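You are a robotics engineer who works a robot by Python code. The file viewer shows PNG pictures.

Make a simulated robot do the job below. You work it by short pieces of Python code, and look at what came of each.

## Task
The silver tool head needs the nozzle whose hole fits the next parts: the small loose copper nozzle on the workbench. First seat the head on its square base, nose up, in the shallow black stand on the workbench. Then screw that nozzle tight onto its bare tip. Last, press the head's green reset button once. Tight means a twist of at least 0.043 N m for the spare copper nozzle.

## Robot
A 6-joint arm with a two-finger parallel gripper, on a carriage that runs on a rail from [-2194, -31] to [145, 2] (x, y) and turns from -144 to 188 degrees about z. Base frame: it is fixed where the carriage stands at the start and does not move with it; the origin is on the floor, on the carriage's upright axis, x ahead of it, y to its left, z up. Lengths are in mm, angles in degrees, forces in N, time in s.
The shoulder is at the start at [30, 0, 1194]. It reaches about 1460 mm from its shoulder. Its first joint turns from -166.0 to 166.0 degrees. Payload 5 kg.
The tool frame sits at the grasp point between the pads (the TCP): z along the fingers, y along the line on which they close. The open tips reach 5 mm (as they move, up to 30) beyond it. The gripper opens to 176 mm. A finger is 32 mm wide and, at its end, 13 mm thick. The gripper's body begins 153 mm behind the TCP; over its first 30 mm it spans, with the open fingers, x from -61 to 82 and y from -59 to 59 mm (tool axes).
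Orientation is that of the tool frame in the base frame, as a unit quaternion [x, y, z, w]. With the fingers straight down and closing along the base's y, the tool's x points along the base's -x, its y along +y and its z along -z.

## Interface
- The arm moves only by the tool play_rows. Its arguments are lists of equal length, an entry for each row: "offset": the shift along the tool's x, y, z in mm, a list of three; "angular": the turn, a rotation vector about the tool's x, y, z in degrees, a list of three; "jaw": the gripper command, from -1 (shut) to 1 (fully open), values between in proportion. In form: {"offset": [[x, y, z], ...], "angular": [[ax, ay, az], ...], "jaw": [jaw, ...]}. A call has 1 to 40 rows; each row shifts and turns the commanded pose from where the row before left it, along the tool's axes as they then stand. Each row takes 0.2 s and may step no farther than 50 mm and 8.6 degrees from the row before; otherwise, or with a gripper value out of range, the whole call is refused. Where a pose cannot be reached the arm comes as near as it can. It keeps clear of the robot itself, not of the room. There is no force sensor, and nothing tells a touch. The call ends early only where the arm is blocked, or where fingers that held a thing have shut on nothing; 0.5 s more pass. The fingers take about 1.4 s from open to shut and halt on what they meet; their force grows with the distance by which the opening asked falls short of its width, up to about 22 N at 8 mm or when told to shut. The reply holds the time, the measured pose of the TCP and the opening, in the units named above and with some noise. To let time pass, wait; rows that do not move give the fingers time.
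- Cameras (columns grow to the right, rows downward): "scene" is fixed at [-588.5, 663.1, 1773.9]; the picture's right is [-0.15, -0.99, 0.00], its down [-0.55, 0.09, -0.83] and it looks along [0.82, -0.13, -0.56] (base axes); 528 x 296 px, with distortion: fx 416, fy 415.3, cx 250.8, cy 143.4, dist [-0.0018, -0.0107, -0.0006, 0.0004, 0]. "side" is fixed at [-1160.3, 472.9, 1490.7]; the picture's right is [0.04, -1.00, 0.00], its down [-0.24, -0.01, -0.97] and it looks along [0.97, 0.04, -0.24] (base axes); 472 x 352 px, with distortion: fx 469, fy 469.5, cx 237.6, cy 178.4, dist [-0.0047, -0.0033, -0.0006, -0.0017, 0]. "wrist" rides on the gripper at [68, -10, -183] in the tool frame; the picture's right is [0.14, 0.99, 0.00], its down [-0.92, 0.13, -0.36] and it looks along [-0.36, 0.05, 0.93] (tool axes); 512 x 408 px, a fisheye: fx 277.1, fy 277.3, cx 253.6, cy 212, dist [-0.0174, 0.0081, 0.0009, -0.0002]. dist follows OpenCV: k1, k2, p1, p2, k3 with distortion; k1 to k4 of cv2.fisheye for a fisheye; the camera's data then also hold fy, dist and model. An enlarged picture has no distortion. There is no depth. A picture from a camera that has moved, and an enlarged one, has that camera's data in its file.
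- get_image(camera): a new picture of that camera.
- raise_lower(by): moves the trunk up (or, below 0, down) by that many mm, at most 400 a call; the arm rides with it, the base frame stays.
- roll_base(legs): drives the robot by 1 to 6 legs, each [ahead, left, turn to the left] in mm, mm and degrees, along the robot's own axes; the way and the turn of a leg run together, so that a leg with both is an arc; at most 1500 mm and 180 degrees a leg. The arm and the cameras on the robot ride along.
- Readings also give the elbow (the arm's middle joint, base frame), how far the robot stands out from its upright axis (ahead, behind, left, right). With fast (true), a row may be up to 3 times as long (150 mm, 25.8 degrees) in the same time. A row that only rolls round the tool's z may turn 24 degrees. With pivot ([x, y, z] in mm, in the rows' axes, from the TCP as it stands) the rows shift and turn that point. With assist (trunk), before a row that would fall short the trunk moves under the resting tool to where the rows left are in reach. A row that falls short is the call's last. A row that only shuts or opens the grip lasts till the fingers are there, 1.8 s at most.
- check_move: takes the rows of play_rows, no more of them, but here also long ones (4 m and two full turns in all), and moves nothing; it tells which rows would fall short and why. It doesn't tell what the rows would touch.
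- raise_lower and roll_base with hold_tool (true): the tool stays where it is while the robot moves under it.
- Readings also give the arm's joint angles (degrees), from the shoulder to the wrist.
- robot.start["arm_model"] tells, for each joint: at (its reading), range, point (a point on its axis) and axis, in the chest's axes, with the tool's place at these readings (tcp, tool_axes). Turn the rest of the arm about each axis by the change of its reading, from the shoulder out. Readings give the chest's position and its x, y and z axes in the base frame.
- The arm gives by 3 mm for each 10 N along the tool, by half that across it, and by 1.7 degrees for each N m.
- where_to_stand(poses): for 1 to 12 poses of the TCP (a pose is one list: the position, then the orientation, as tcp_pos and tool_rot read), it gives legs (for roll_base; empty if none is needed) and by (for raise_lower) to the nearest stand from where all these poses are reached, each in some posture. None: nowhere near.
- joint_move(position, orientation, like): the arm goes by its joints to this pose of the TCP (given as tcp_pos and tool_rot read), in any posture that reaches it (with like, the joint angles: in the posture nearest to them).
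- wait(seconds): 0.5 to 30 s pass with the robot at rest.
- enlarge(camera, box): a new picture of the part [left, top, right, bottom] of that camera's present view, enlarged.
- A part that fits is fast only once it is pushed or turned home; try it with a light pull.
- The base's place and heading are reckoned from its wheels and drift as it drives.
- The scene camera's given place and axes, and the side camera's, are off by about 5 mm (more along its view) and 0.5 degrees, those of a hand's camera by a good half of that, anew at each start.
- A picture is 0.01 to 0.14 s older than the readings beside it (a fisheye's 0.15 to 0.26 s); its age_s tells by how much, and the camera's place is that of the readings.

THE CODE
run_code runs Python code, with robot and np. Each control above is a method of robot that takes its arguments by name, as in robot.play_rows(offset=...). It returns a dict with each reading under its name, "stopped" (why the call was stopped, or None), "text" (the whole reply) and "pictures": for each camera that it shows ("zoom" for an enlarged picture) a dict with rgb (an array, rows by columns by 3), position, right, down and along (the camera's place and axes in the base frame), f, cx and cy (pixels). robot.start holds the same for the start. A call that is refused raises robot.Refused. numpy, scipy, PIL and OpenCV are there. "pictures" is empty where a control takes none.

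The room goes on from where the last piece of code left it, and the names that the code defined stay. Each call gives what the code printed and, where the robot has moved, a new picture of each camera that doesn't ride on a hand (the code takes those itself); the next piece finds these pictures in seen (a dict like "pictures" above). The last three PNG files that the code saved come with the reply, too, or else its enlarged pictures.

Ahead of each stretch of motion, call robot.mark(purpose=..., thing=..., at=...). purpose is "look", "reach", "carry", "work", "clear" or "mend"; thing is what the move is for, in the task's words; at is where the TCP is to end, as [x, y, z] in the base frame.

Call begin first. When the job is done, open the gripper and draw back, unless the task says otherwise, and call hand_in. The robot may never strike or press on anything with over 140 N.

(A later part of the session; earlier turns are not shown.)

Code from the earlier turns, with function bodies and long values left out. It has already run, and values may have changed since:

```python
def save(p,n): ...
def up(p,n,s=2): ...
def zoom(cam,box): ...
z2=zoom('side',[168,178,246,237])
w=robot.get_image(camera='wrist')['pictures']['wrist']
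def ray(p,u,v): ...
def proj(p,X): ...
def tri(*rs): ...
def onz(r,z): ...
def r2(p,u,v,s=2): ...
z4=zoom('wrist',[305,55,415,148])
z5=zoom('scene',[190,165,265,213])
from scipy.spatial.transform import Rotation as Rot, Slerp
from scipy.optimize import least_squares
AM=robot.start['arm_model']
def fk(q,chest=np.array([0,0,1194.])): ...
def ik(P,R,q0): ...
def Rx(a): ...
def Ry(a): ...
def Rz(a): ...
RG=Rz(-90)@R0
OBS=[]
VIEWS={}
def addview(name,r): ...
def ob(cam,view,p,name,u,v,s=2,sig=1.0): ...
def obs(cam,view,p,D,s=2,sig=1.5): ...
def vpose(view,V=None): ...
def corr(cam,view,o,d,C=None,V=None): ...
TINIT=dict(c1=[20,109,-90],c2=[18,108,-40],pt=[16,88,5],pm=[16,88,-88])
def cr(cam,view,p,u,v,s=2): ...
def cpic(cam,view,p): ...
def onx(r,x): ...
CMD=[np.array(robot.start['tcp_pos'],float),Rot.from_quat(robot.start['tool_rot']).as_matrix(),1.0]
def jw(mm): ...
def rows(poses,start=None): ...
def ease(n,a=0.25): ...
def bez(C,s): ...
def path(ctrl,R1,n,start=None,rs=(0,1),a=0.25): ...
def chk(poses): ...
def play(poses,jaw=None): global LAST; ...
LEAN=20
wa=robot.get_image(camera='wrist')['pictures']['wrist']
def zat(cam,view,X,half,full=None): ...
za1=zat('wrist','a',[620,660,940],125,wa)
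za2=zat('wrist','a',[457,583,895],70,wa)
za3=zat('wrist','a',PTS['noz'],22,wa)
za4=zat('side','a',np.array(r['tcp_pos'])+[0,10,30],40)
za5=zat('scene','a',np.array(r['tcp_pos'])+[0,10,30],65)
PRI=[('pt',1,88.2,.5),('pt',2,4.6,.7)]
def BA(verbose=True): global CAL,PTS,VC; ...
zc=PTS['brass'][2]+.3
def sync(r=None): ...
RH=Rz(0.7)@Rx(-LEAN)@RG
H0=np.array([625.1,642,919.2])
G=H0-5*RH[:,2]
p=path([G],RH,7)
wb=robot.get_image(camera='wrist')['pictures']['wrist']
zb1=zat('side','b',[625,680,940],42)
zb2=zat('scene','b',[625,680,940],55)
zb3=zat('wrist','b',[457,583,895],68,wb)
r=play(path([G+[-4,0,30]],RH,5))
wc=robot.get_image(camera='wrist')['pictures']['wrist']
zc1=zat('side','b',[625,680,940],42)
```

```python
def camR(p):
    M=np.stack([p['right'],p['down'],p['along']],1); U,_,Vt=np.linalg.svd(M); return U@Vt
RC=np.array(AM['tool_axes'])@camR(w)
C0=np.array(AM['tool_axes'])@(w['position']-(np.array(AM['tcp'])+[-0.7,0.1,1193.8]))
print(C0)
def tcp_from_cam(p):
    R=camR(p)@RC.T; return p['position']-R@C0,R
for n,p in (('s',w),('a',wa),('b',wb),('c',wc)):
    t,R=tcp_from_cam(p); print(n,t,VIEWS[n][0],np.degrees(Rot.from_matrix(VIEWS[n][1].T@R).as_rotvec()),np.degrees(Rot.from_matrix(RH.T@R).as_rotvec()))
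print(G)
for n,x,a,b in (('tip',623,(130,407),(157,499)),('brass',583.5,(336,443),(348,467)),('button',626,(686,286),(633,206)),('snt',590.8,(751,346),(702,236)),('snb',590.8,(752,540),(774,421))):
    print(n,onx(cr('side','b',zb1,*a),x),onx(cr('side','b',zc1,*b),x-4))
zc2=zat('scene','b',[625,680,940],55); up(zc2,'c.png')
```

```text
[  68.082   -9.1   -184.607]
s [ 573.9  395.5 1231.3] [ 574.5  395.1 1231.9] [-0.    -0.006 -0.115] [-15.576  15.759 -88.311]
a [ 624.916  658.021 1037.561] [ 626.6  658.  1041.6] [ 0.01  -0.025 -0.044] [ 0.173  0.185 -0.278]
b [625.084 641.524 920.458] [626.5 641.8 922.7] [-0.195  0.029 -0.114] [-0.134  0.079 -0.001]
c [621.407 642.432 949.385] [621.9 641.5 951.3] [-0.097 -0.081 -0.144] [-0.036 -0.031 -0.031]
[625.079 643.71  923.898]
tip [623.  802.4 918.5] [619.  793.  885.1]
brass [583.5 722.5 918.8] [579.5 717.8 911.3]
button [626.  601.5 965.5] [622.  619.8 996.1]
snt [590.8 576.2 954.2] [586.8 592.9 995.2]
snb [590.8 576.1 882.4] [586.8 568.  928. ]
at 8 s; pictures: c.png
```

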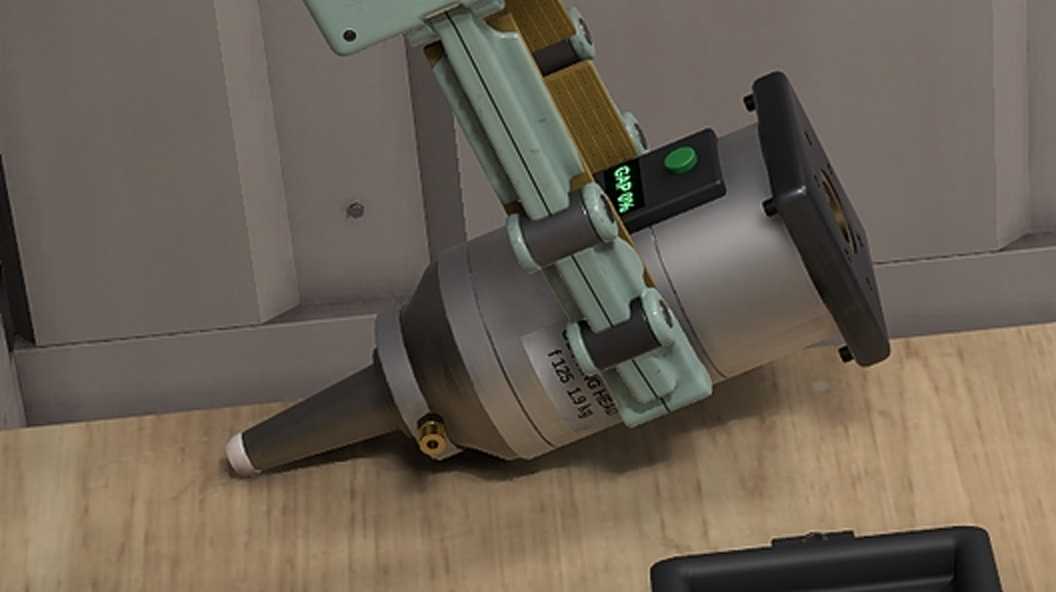

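```python
print('tip',tri(cr('side','b',zc1,157,499),cr('scene','b',zc2,229,460)),tri(cr('side','b',zb1,130,407),cr('scene','b',zb2,196,376)))
print('brass',tri(cr('side','b',zc1,348,467),cr('scene','b',zc2,431,441),cr('wrist','c',wc,421,153)))
print('button',tri(cr('side','b',zc1,633,206),cr('scene','b',zc2,679,157),cr('wrist','c',wc,491,559)))
t1=zat('side','b',[619,785,885],14); t2=zat('scene','b',[619,785,885],20); up(t1,'a.png'); up(t2,'b.png')
for q in ([-52.3,52.8,0,67.4,-12.4,76,146.1],[-51.9,57.6,0,72.5,-13.6,66.4,148.5],[-51.8,57.5,0,72.6,-13.7,66.3,148.6],[-52.1,55.8,0,72.7,-13.4,67.9,148.3]): print(fk(q)[0])
```

```text
tip (array([613.6, 792.7, 886.7]), [0.6, 0.6]) (array([623.5, 802. , 918.5]), [0.5, 0.5])
brass (array([579.3, 717.7, 911.5]), [0.2, 0.2, 0.3])
button (array([621. , 620.1, 996.4]), [0.3, 0.4, 0.1])
[ 625.885  657.456 1039.932]
[624.688 642.069 922.785]
[626.227 640.817 923.711]
[620.77  642.403 951.442]
at 8 s; pictures: a.png, b.png
```

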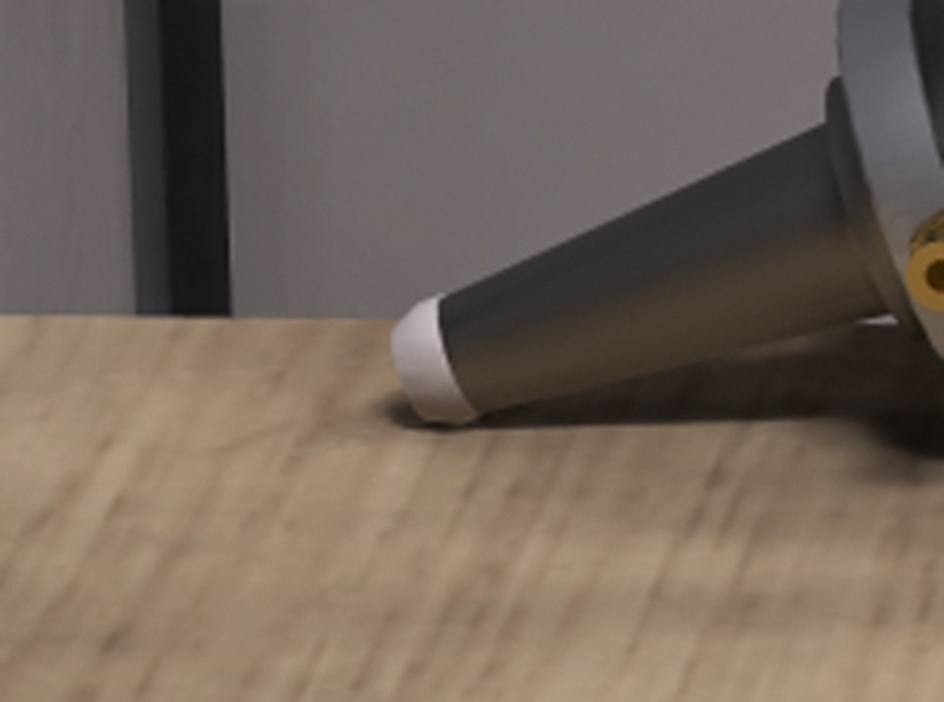

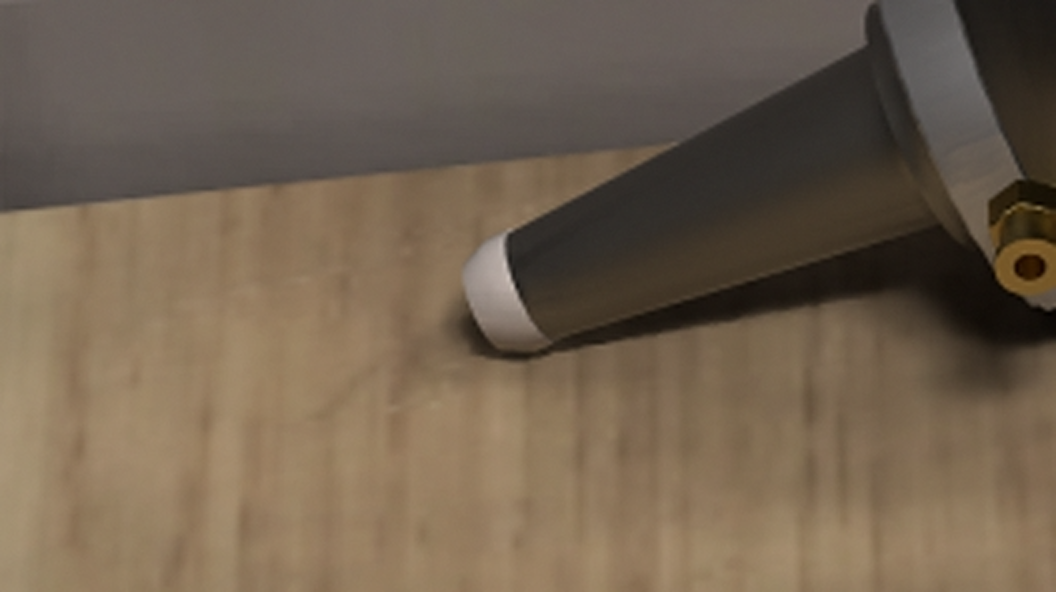

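```python
def pivot_path(piv_tool,ctrl,R1,n,**k):
    pv=np.array(piv_tool,float)
    ps=path(ctrl,R1,n,start=(CMD[0]+CMD[1]@pv,CMD[1]),**k)
    return [(p-R@pv,R) for p,R in ps]
PV=np.array([0,0,11.])
Q=CMD[0]+CMD[1]@PV
r=play(pivot_path(PV,[Q+[-1,0,0]],Rz(0.7)@Rx(-12)@RG,4))
addview('d',r)
wd=robot.get_image(camera='wrist')['pictures']['wrist']; up(wd,'a.png')
zd1=zat('side','b',[625,680,940],42); up(zd1,'b.png')
```

```text
t 9.9 stopped None pos [619.6, 639.2, 951.2] err [-0.497 -3.035 -3.121] rot err(tool) [-0.034 -0.421 -0.274] grip 82.0 q [-50.4, 52.2, 0.0, 79.5, -9.5, 58.0, 145.2]
at 10 s; pictures: scene, side, a.png, b.png
```

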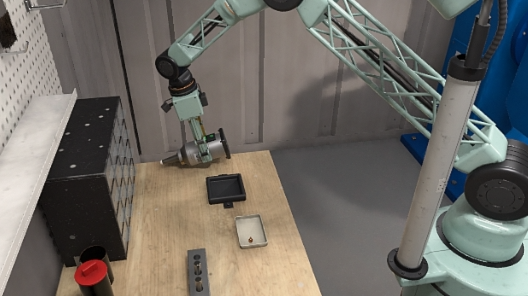

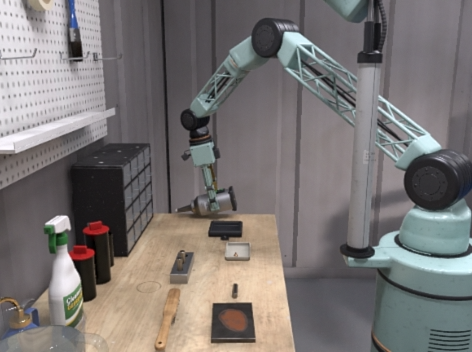

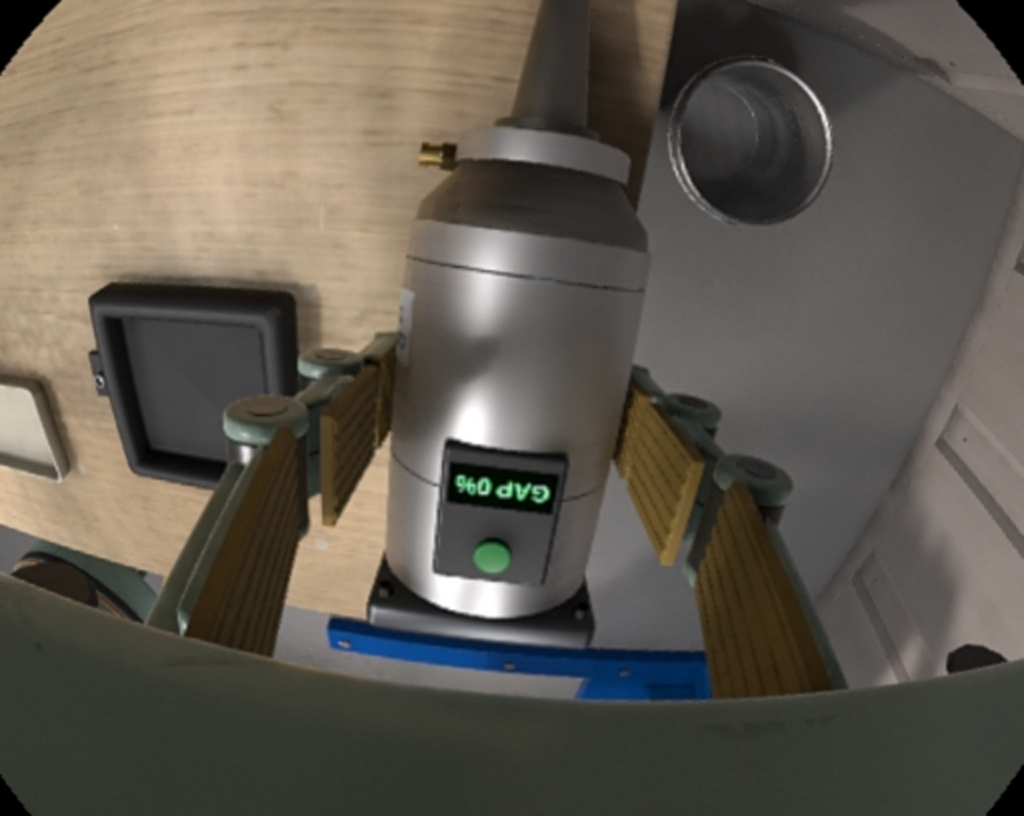

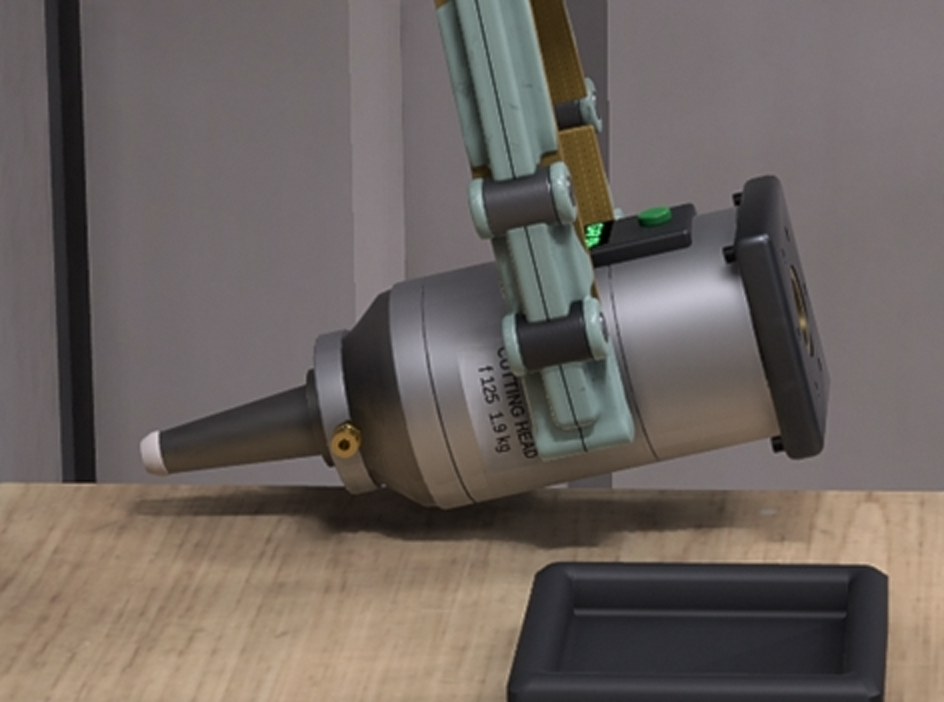

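```python
RU=Rz(0.8)@Rx(91.5)@RG
Q=CMD[0]+CMD[1]@PV
pp=pivot_path(PV,[[605,630,1020],[530,600,1035],[456.3,585,1010]],RU,26,a=0.3)
chk(pp)
q=LAST['joint angles']
for p,R in pp:
    cs=np.array([p+R@[-84,sy*43,11+sz*43] for sy in (-1,1) for sz in (-1,1)])
    q,e=ik(p,R,q)
    print(p.round(0),'plate min z',cs[:,2].min().round(0),'min x',cs[:,0].min().round(0),q.round(0))
print('rim',tri(cr('scene','s',z5,303,432),cr('side','s',z2,490,640)),onx(cr('side','s',z2,680,626),404),onx(cr('side','s',z2,700,507),510))
```

```text
max step 12.3 5.7
every row is in reach
[620. 642. 955.] plate min z 919.0 min x 578.0 [-50.  52.  -0.  79.  -9.  58. 145.]
[619. 642. 958.] plate min z 920.0 min x 577.0 [-50.  51.   0.  80.  -8.  57. 144.]
[618. 641. 962.] plate min z 921.0 min x 576.0 [-50.  50.   0.  82.  -7.  55. 143.]
[617. 639. 967.] plate min z 922.0 min x 575.0 [-49.  49.   0.  84.  -5.  52. 142.]
[615. 637. 973.] plate min z 924.0 min x 573.0 [-48.  47.  -0.  87.  -3.  48. 139.]
[612. 635. 981.] plate min z 925.0 min x 570.0 [-47.  45.  -0.  90.   1.  44. 136.]
[607. 632. 989.] plate min z 926.0 min x 565.0 [-46.  43.   0.  94.   7.  39. 130.]
[602. 628. 997.] plate min z 927.0 min x 559.0 [-45.  41.   0.  98.  15.  34. 122.]
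[ 595.  624. 1004.] plate min z 928.0 min x 552.0 [-43.  40.  -0. 102.  27.  29. 110.]
[ 587.  620. 1011.] plate min z 928.0 min x 545.0 [-41.  38.   0. 107.  42.  26.  94.]
[ 579.  616. 1016.] plate min z 928.0 min x 536.0 [-40.  37.   0. 111.  60.  25.  75.]
[ 570.  612. 1020.] plate min z 928.0 min x 527.0 [-38.  37.   0. 115.  78.  27.  57.]
[ 560.  607. 1023.] plate min z 928.0 min x 518.0 [-36.  37.  -0. 118.  92.  31.  41.]
[ 550.  603. 1025.] plate min z 928.0 min x 507.0 [-35.  37.  -0. 122. 102.  37.  29.]
[ 540.  599. 1027.] plate min z 927.0 min x 497.0 [-33.  39.  -0. 125. 109.  44.  20.]
[ 529.  595. 1027.] plate min z 927.0 min x 486.0 [-32.  40.   0. 128. 114.  51.  13.]
[ 517.  591. 1026.] plate min z 927.0 min x 474.0 [-31.  43.  -0. 131. 117.  59.   7.]
[ 506.  587. 1025.] plate min z 927.0 min x 462.0 [-30.  45.  -0. 133. 119.  67.   2.]
[ 494.  583. 1022.] plate min z 927.0 min x 451.0 [-29.  49.  -0. 134. 119.  75.  -3.]
[ 484.  581. 1020.] plate min z 927.0 min x 441.0 [-29.  52.  -0. 135. 119.  82.  -6.]
[ 476.  578. 1017.] plate min z 927.0 min x 432.0 [-29.  55.  -0. 136. 119.  87.  -9.]
[ 469.  577. 1015.] plate min z 927.0 min x 425.0 [-29.  57.  -0. 136. 118.  92. -12.]
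[ 463.  575. 1013.] plate min z 927.0 min x 420.0 [-29.  59.   0. 136. 118.  95. -13.]
[ 460.  575. 1011.] plate min z 927.0 min x 416.0 [-29.  61.  -0. 136. 117.  98. -15.]
[ 457.  574. 1010.] plate min z 925.0 min x 413.0 [-29.  61.  -0. 136. 117.  99. -15.]
[ 456.  574. 1010.] plate min z 925.0 min x 413.0 [-29.  62.   0. 136. 117. 100. -16.]
rim (array([396. , 641.4, 898.9]), [0.3, 0.3]) [404.  585.5 901.2] [510.  586.5 901.6]
at 10 s; pictures: scene, side
```

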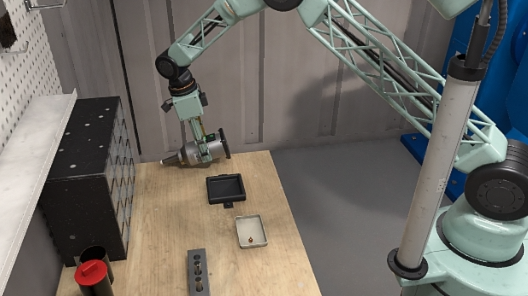

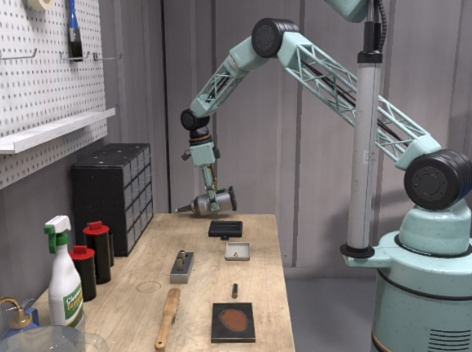

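```python
robot.mark(purpose='carry',thing='silver tool head',at=[456.3,573.5,970])
pp=pivot_path(PV,[[605,630,1020],[530,600,1035],[456.3,585,1008]],RU,28,a=0.3)
r=play(pp)
addview('e',r)
we=robot.get_image(camera='wrist')['pictures']['wrist']; up(we,'a.png')
ze1=zat('side','e',[456,584,1020],60); up(ze1,'b.png')
ze2=zat('scene','e',[456,584,1020],95); up(ze2,'c.png')
```

```text
t 15.7 stopped None pos [457.9, 569.8, 1007.4] err [ 1.446 -4.205 -0.312] rot err(tool) [-1.109 -0.372 -2.658] grip 84.1 q [-29.0, 61.8, 0.0, 136.6, 117.5, 100.0, -18.8]
at 16 s; pictures: scene, side, a.png, b.png, c.png
```

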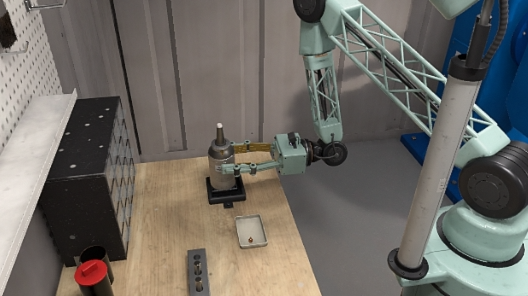

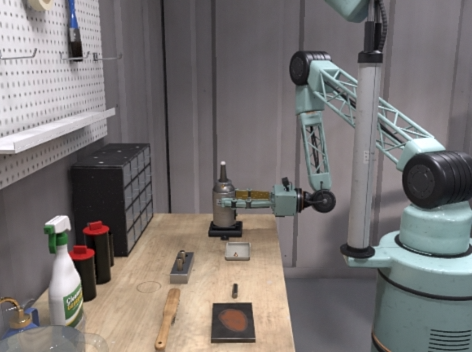

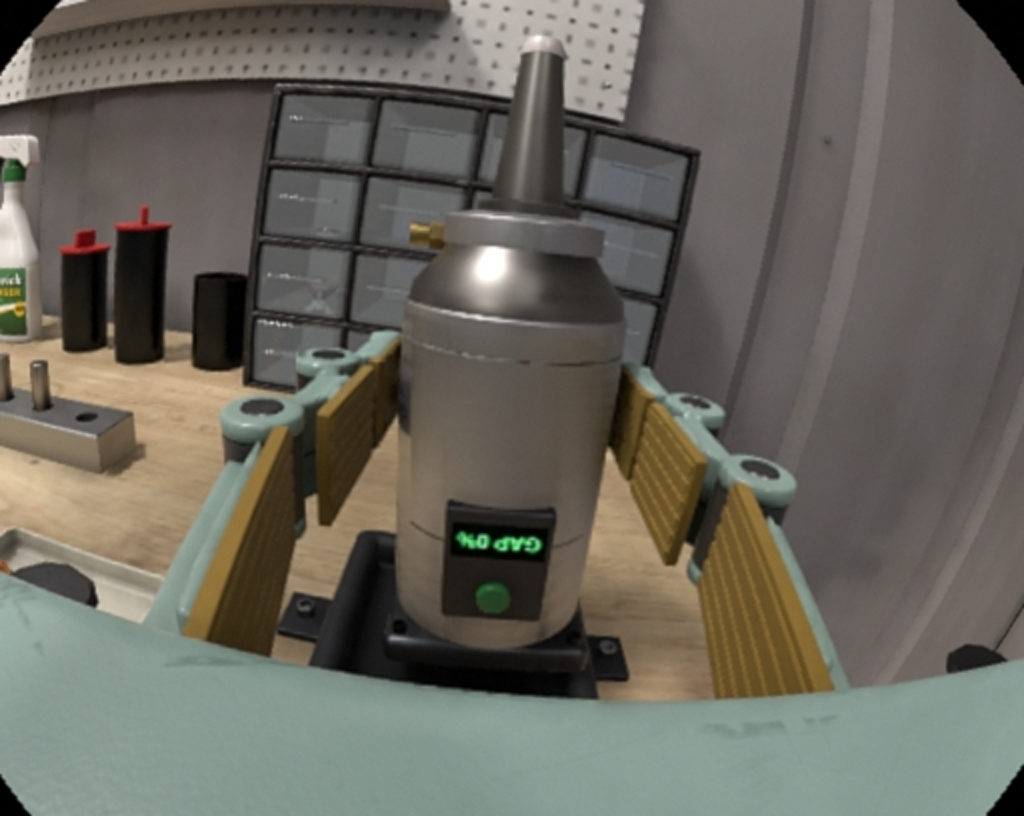

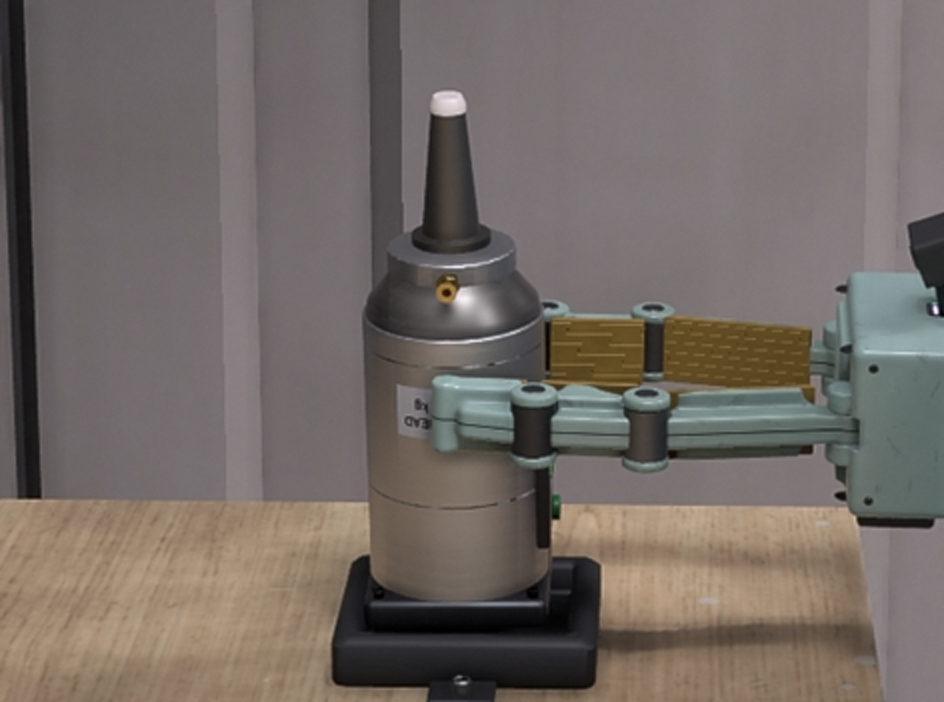

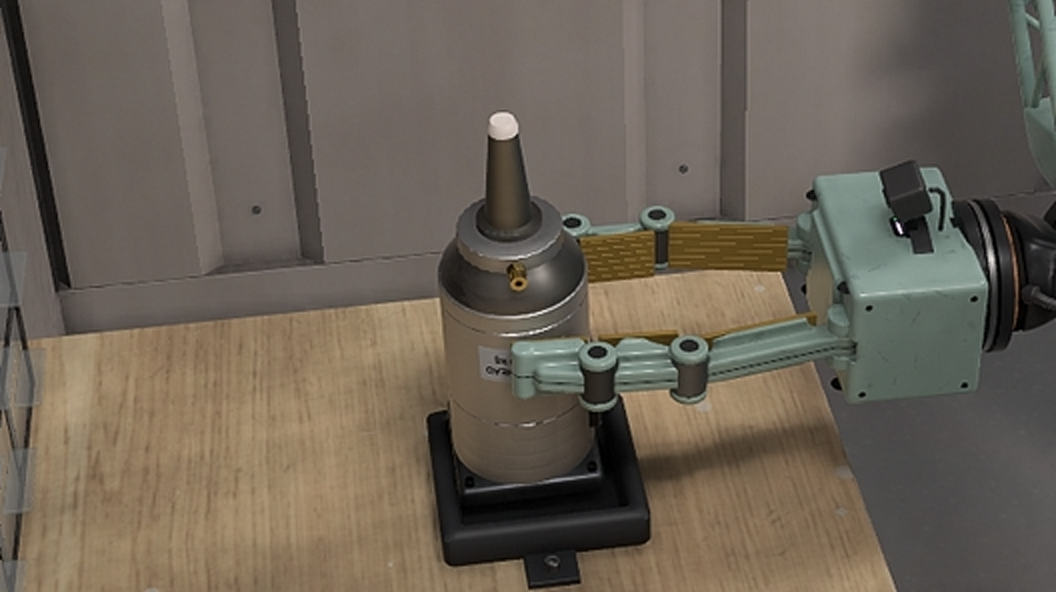

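```python
print(r['text'])
ze3=zat('side','e',[440,584,915],24); up(ze3,'a.png')
ze4=zat('scene','e',[440,584,915],42); up(ze4,'b.png')
ze5=zoom('wrist',[135,230,320,360]); up(ze5,'c.png')
print(fk(r['joint angles'])[0],tcp_from_cam(we)[0],CMD[0])
print('tip',tri(cr('side','e',ze1,448,95),cr('scene','e',ze2,503,118)))
print('brass',tri(cr('side','e',ze1,446,292),cr('scene','e',ze2,519,283),cr('wrist','e',we,411,234)))
```

```text
time_s: 15.7
tcp_pos: [457.9, 569.8, 1007.4]
tool_rot: [0.485, 0.505, 0.518, -0.492]
grip_width: 84.1
joint angles: [-29.0, 61.8, 0.0, 136.6, 117.5, 100.0, -18.8]
elbow: [550.3, 286.7, 1461.6]
joints allow a turn about the tool's z of: [180.0, -150.0]
trunk travel left (down, up): [-161.0, 189.0]
robot x, y, heading: [0.9, -1.8, -0.1]
stands out: [644.0, 2426.0, 598.0, 247.0]
chest position: [-0.2, 0.1, 1193.7]
chest axes: [[1.0, -0.0001, -0.0005], [0.0001, 1.0, 0.0], [0.0005, 0.0, 1.0]]
[ 457.361  569.446 1007.737] [ 459.414  571.829 1007.535] [ 456.454  574.005 1007.712]
tip (array([ 451.4,  592.5, 1140.2]), [0.0, 0.0])
brass (array([ 413.8,  591.3, 1059.8]), [0.9, 0.2, 1.1])
at 16 s; pictures: a.png, b.png, c.png
```

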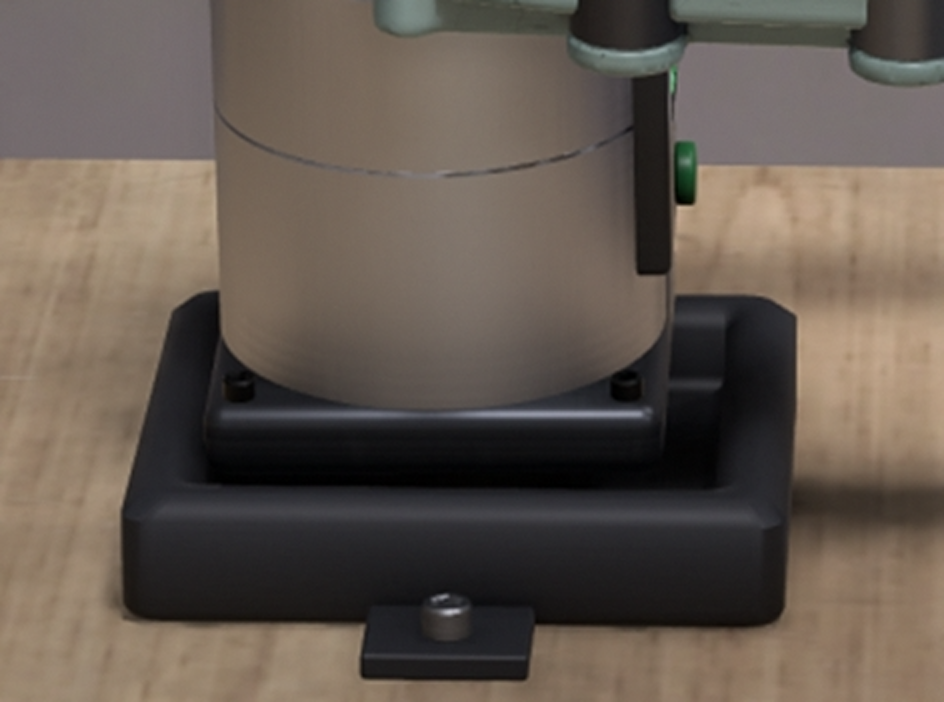

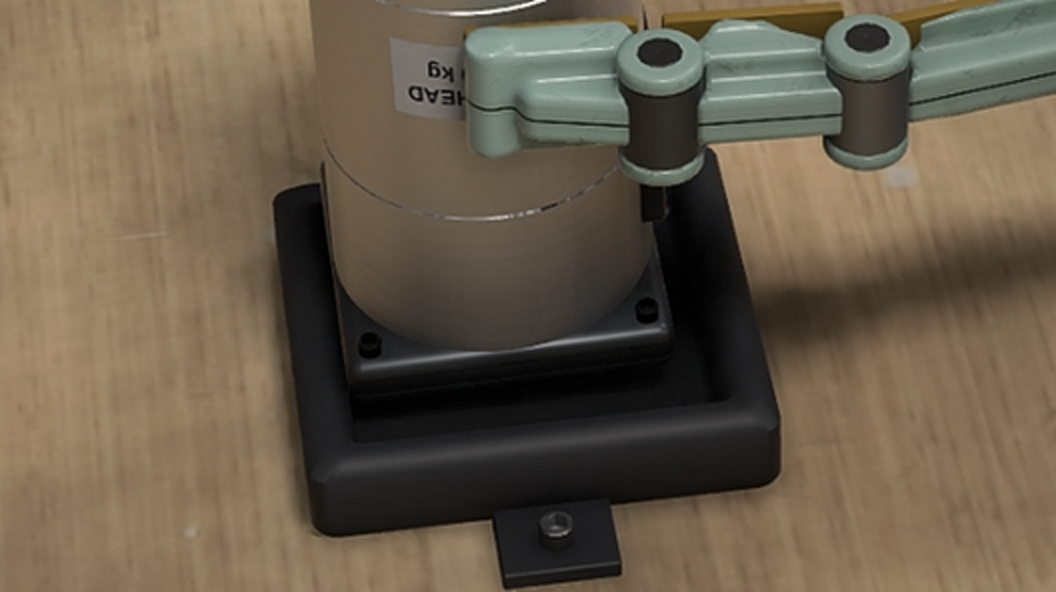

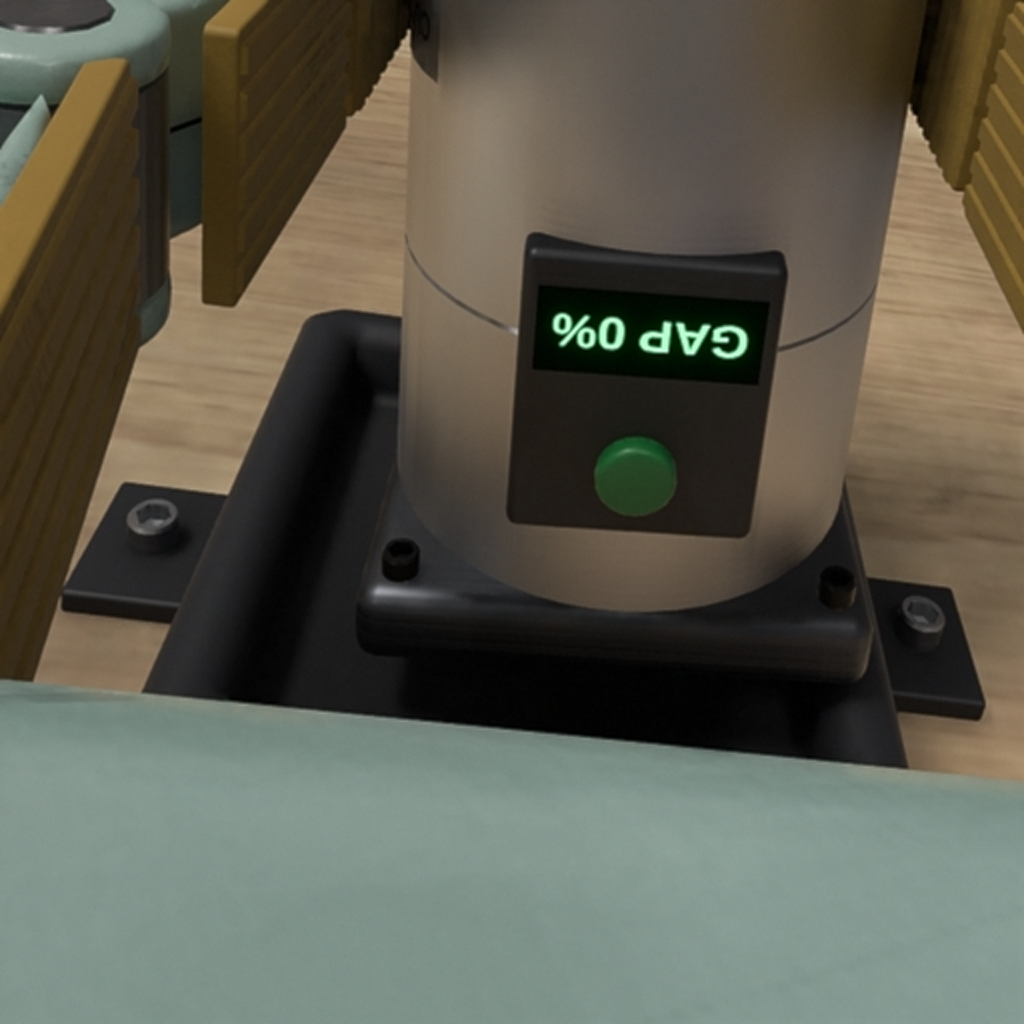

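```python
obs('wrist','e',ze5,dict(sn=(153,517),sf=(923,612),t1=(126,483),t2=(63,593),t3=(951,588),t4=(985,704)))
obs('side','e',ze3,dict(sn=(447,601))); obs('scene','e',ze4,dict(sn=(556,522)))
# better TCP estimate: mean of reading, joint model and camera
def best(r,p=None):
    L=[np.array(r['tcp_pos'],float),fk(r['joint angles'],np.array(r['chest position']))[0]+[0.9,0,0.5]]
    R=Rot.from_quat(r['tool_rot']).as_matrix()
    if p is not None: L.append(p['position']-R@np.array([69.0,-10.1,-182.7]))
    return np.mean(L,0),R
BA()
HM={k:Rx(90.2)@Rz(-0.7)@(PTS[k]-[626.2,557.8,919.5]) for k in ('button','brass','snt','sft')}
HM['snb']=HM['snt']*[1,-1,1]; HM['tip']=np.array([0,0,244.3]); print(HM)
def headfit(L,x0=[456,584,900,0,0,0]):
    def f(x):
        R=Rot.from_rotvec(np.radians(x[3:])).as_matrix(); res=[]
        for k,(o,d) in L: res+=list(np.cross(x[:3]+R@HM[k]-o,d))
        return res
    s=least_squares(f,x0); print('head base',s.x[:3],'rot',s.x[3:],'res',np.linalg.norm(s.fun.reshape(-1,3),axis=1).round(1)); return s.x[:3],Rot.from_rotvec(np.radians(s.x[3:])).as_matrix()
HB,HR=headfit([('tip',cr('side','e',ze1,448,95)),('tip',cr('scene','e',ze2,503,118)),('brass',cr('side','e',ze1,446,292)),('brass',cr('scene','e',ze2,519,283)),('brass',cr('wrist','e',we,411,234)),
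 ('button',cr('wrist','e',ze5,635,482)),('button',cr('side','e',ze3,694,173)),('snt',cr('wrist','e',ze5,400,551)),('sft',cr('wrist','e',ze5,838,578)),('snt',cr('side','e',ze3,626,377)),('snb',cr('side','e',ze3,239,378)),('snt',cr('scene','e',ze4,646,304)),('snb',cr('scene','e',ze4,370,339))])
for sx in (-1,1):
    for sy in (-1,1): print(HB+HR@[42.5*sx,42.5*sy,0])
t,R=vpose('e'); print('in hand',R.T@(HB-t),R.T@HR); print(R)
print('floor corners',tri(cr('scene','s',z5,648,172),cr('wrist','s',z4,215,748)),tri(cr('scene','s',z5,318,210),cr('wrist','s',z4,526,792)))
```

```text
scene [-6.834 -3.087  3.337  0.464  0.184 -0.091] [2.774 2.689 2.621 0.088 0.121 0.104]
side [-4.834 -0.338 -0.897  0.09   0.032 -0.01 ] [3.117 3.159 3.364 0.086 0.11  0.102]
wrist [-3.015 -0.133  1.168 -0.114 -0.068  0.244] [0.513 0.395 0.664 0.075 0.112 0.076]
s [-0.348  0.42  -0.579 -0.02   0.116 -0.045]
a [ 0.635  0.062  0.357 -0.066 -0.064  0.023]
b [ 0.  0. -0.  0.  0.  0.]
c [-0.  0. -0. -0.  0.  0.]
d [ 0. -0.  0.  0.  0. -0.]
e [-0.115 -0.482  0.13  -0.012 -0.059  0.037]
brass [584.  723.3 921.4] [0.6 0.6 0.7]
button [626.3 603.  968.2] [0.6 0.5 0.6]
c1 [ 17.7 107.4 -91.9] [0.5 0.3 0.7]
c2 [ 17.5 106.2 -41.7] [0.5 0.3 0.7]
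noz [223.6 538.4 898.3] [0.9 0.7 0.7]
pm [ 15.8  91.8 -86.9] [0.3 0.6 0.8]
pt [15.8 88.7  3.5] [0.3 0.4 0.7]
pta [15.8 70.1 22.1] [0.3 0.6 0.9]
sf [530.9 586.6 890. ] [0.5 0.5 0.6]
sft [661.6 577.9 957.6] [0.6 0.6 0.7]
sn [382.8 584.3 890.1] [0.6 0.6 0.6]
snt [591.1 576.7 957.4] [0.6 0.5 0.6]
spot [406.2 674.9 879.2] [0.6 0.6 0.6]
spot2 [519.7 474.3 879.2] [0.6 0.6 0.6]
spot3 [638.7 416.2 879.2] [0.8 1.  0.7]
spot4 [325.7 498.7 879.2] [0.8 0.8 0.7]
spot5 [522.2 645.2 879.3] [0.6 0.6 0.7]
t1 [372.2 599.1 883.4] [0.6 0.6 0.6]
t2 [372.5 569.6 883.4] [0.6 0.6 0.6]
t3 [541.5 601.6 883.5] [0.5 0.5 0.6]
t4 [541.7 571.9 883.4] [0.5 0.5 0.6]
tip [623.2 802.9 922.2] [2.1 1.1 1.6]
rms 0.886449427112584 [('wrist', 'a', ('T', 'pta', -1, 1), np.float64(2.4)), ('wrist', 'a', ('T', 'pta', 1, 1), np.float64(2.9)), ('wrist', 'a', ('T', 'pta', 1, -1), np.float64(2.8))]
{'button': array([  0.689, -48.873,  45.029]), 'brass': array([-40.154,  -2.478, 166.041]), 'snt': array([-34.83 , -37.973,  19.223]), 'sft': array([ 35.679, -38.182,  19.497]), 'snb': array([-34.83 ,  37.973,  19.223]), 'tip': array([  0. ,   0. , 244.3])}
head base [467.717 590.86  899.762] rot [-0.807 -4.696  0.06 ] res [1.3 1.8 1.7 1.5 0.9 0.1 1.4 0.9 1.3 1.7 3.2 1.8 3.5]
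[425.38  548.295 896.883]
[425.34  633.286 895.684]
[510.095 548.433 903.841]
[510.054 633.425 902.641]
in hand [-108.494    4.9     19.535] [[ 0.036 -0.033  0.999]
 [ 0.999 -0.008 -0.037]
 [ 0.009  0.999  0.033]]
[[-0.045  0.999  0.006]
 [-0.019 -0.007  1.   ]
 [ 0.999  0.045  0.019]]
floor corners (array([501.9, 541.2, 889.1]), [0.8, 0.8]) (array([501.7, 631.6, 887.9]), [0.2, 0.2])
at 16 s; pictures: none, as the robot has not moved
```

```python
HM={k:Rx(90.2)@Rz(-0.7)@(PTS[k]-[626.6,559.0,922.1]) for k in ('button','brass','snt','sft')}
HM['snb']=HM['snt']*[1,-1,1]; HM['tip']=np.array([0,0,243.5]); print(HM)
Le=[('tip',cr('side','e',ze1,448,95)),('tip',cr('scene','e',ze2,503,118)),('brass',cr('side','e',ze1,446,292)),('brass',cr('scene','e',ze2,519,283)),('brass',cr('wrist','e',we,411,234)),
 ('button',cr('wrist','e',ze5,635,482)),('button',cr('side','e',ze3,694,173)),('snt',cr('wrist','e',ze5,400,551)),('sft',cr('wrist','e',ze5,838,578)),('snt',cr('side','e',ze3,626,377)),('snb',cr('side','e',ze3,239,378)),('snt',cr('scene','e',ze4,646,304)),('snb',cr('scene','e',ze4,370,339))]
HB,HR=headfit(Le)
for sx in (-1,1):
    for sy in (-1,1): print(HB+HR@[42.5*sx,42.5*sy,0])
t,R=vpose('e'); print('in hand',R.T@(HB-t))
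ST=(PTS['sn']+PTS['sf'])/2; print(ST)
ze6=zat('scene','e',[451,592,1135],22); up(ze6,'a.png')
ze7=zat('wrist','e',[451,592,1130],30,we); up(ze7,'b.png')
ze8=zoom('wrist',[100,120,410,340]); up(ze8,'c.png')
```

```text
{'button': array([  0.275, -46.269,  43.843]), 'brass': array([-40.568,   0.126, 164.855]), 'snt': array([-35.245, -35.369,  18.037]), 'sft': array([ 35.265, -35.578,  18.311]), 'snb': array([-35.245,  35.369,  18.037]), 'tip': array([  0. ,   0. , 243.5])}
head base [468.118 590.011 900.611] rot [-0.732 -4.671  0.151] res [0.1 1.2 0.4 0.1 0.9 0.6 0.8 0.2 0.5 0.2 0.5 0.7 0.1]
[425.849 547.381 897.698]
[425.669 632.373 896.604]
[510.567 547.649 904.619]
[510.386 632.642 903.525]
in hand [-107.649    5.344   18.705]
[456.858 585.447 890.06 ]
at 16 s; pictures: a.png, b.png, c.png
```

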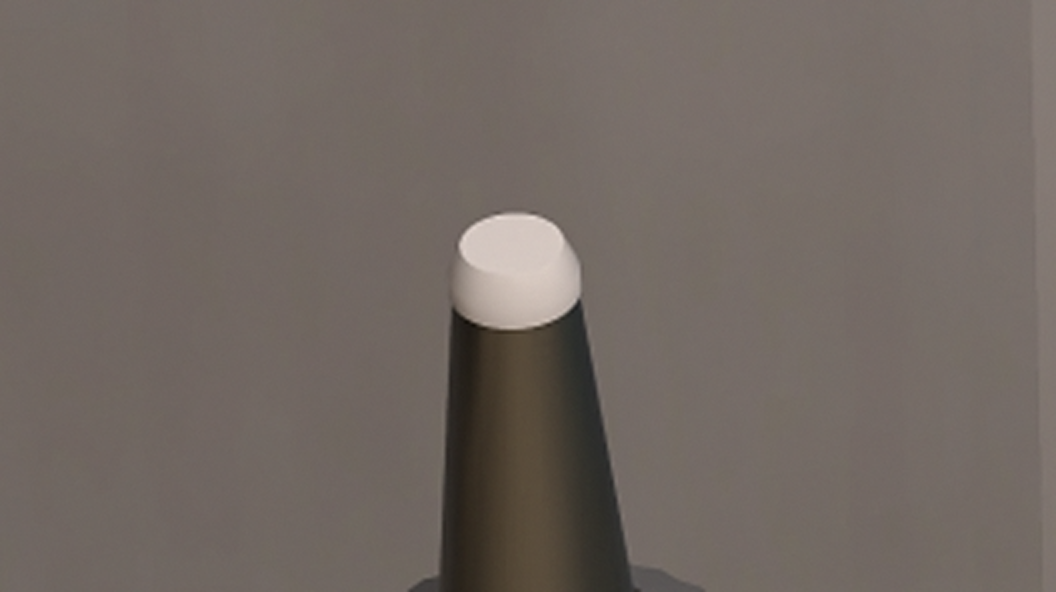

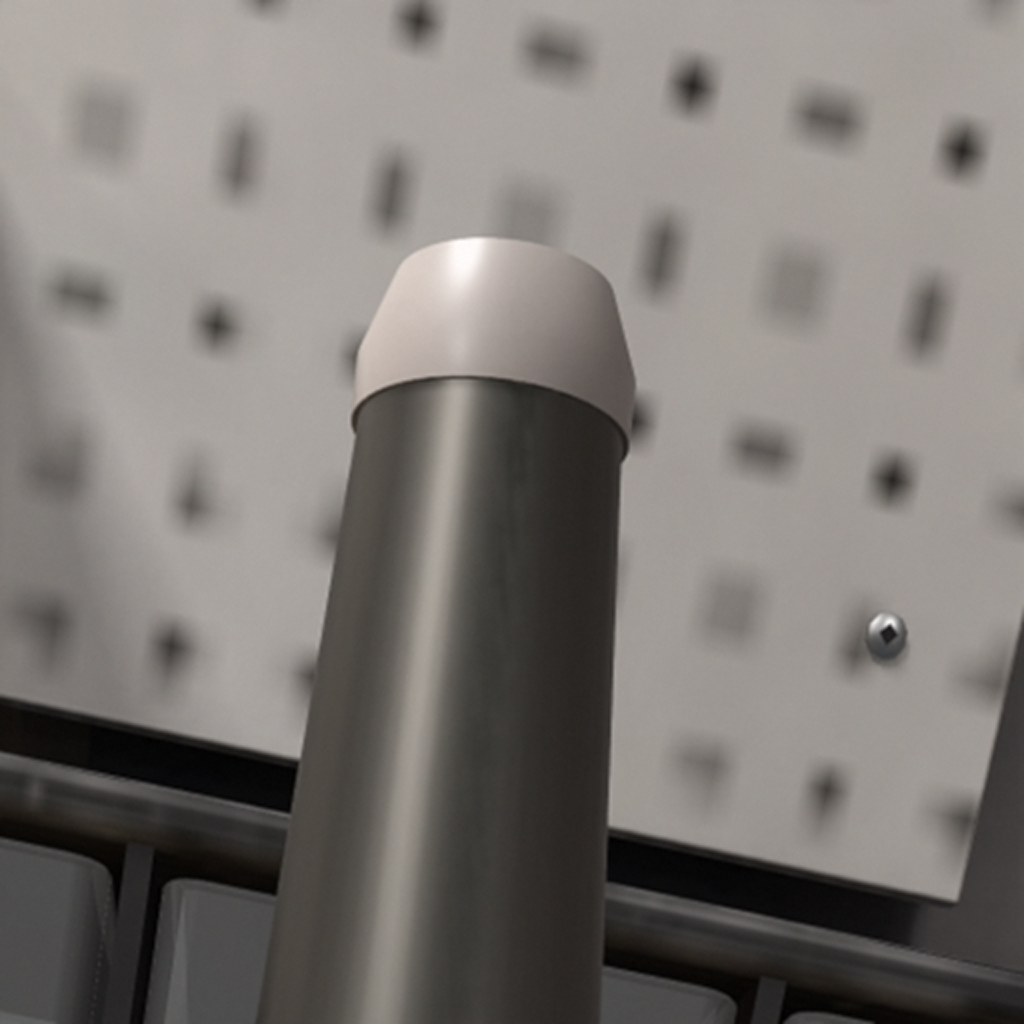

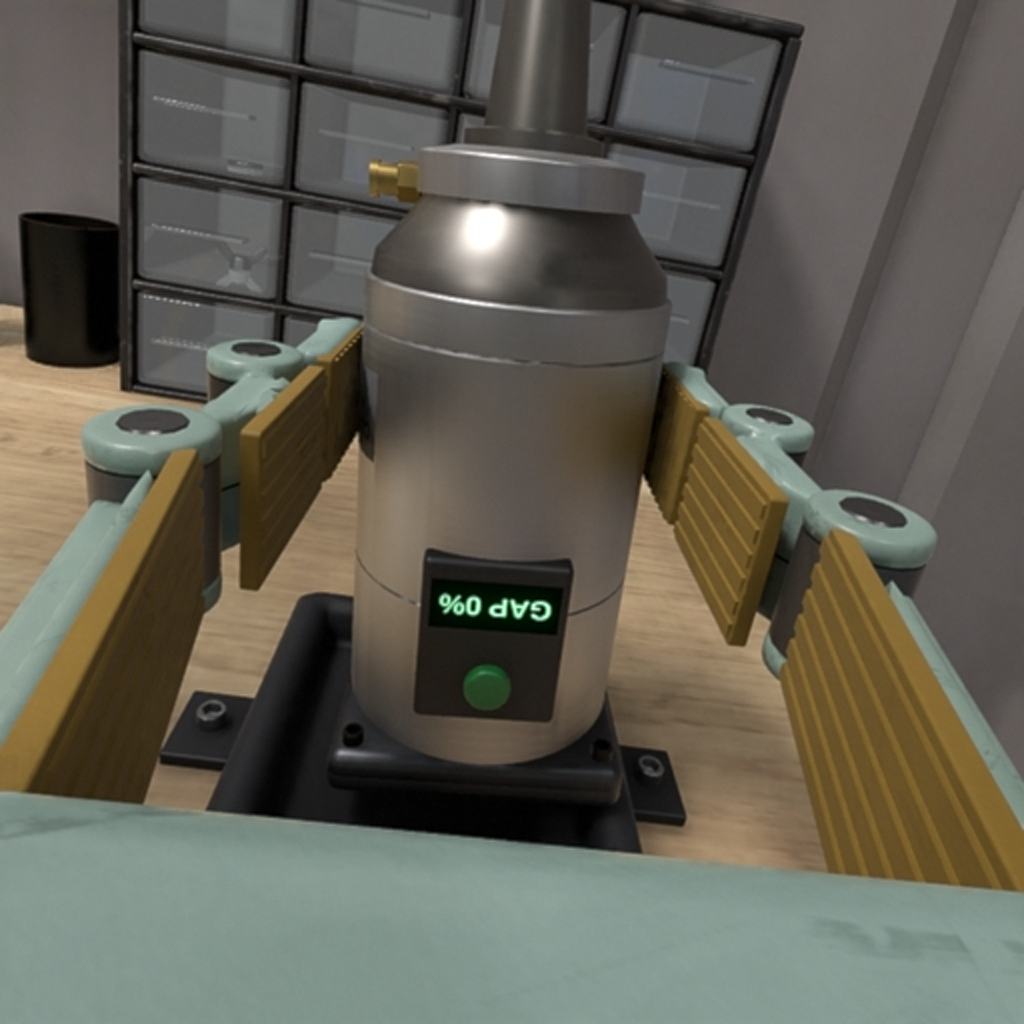

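```python
# undo the earlier sync to a noisy reading
ta,Ra=VIEWS['a']; Ro=Rz(0.9)@Rx(-20)@RG; Po=np.array([626.3,656,1040.])
D=Ro@Ra.T
CMD[0]=Po+D@(CMD[0]-ta); CMD[1]=D@CMD[1]
print(CMD[0],np.degrees(Rot.from_matrix(CMD[1].T@VIEWS['e'][1]).as_rotvec()))
RU=Rz(0.6)@Rx(91.9)@RG
robot.mark(purpose='carry',thing='silver tool head',at=[456.3,564,995])
T1=np.array([455.5,564.3,CMD[0][2]+6])
r=play(path([CMD[0]+[0,-1,6],T1],RU,5))
addview('f',r)
wf=robot.get_image(camera='wrist')['pictures']['wrist']
zf1=zat('side','e',[456,584,1020],60); up(zf1,'a.png')
zf4=zat('scene','e',[440,584,915],42); up(zf4,'b.png')
zf8=zoom('wrist',[100,120,410,340]); up(zf8,'c.png')
```

```text
[ 456.347  571.774 1005.716] [-1.155 -0.165 -2.423]
t 17.1 stopped None pos [455.3, 563.8, 1012.0] err [-0.2   -0.5    0.284] rot err(tool) [ 0.032 -0.582 -0.064] grip 82.3 q [-28.3, 61.4, 0.0, 136.8, 116.1, 99.6, -16.3]
at 17 s; pictures: scene, side, a.png, b.png, c.png
```

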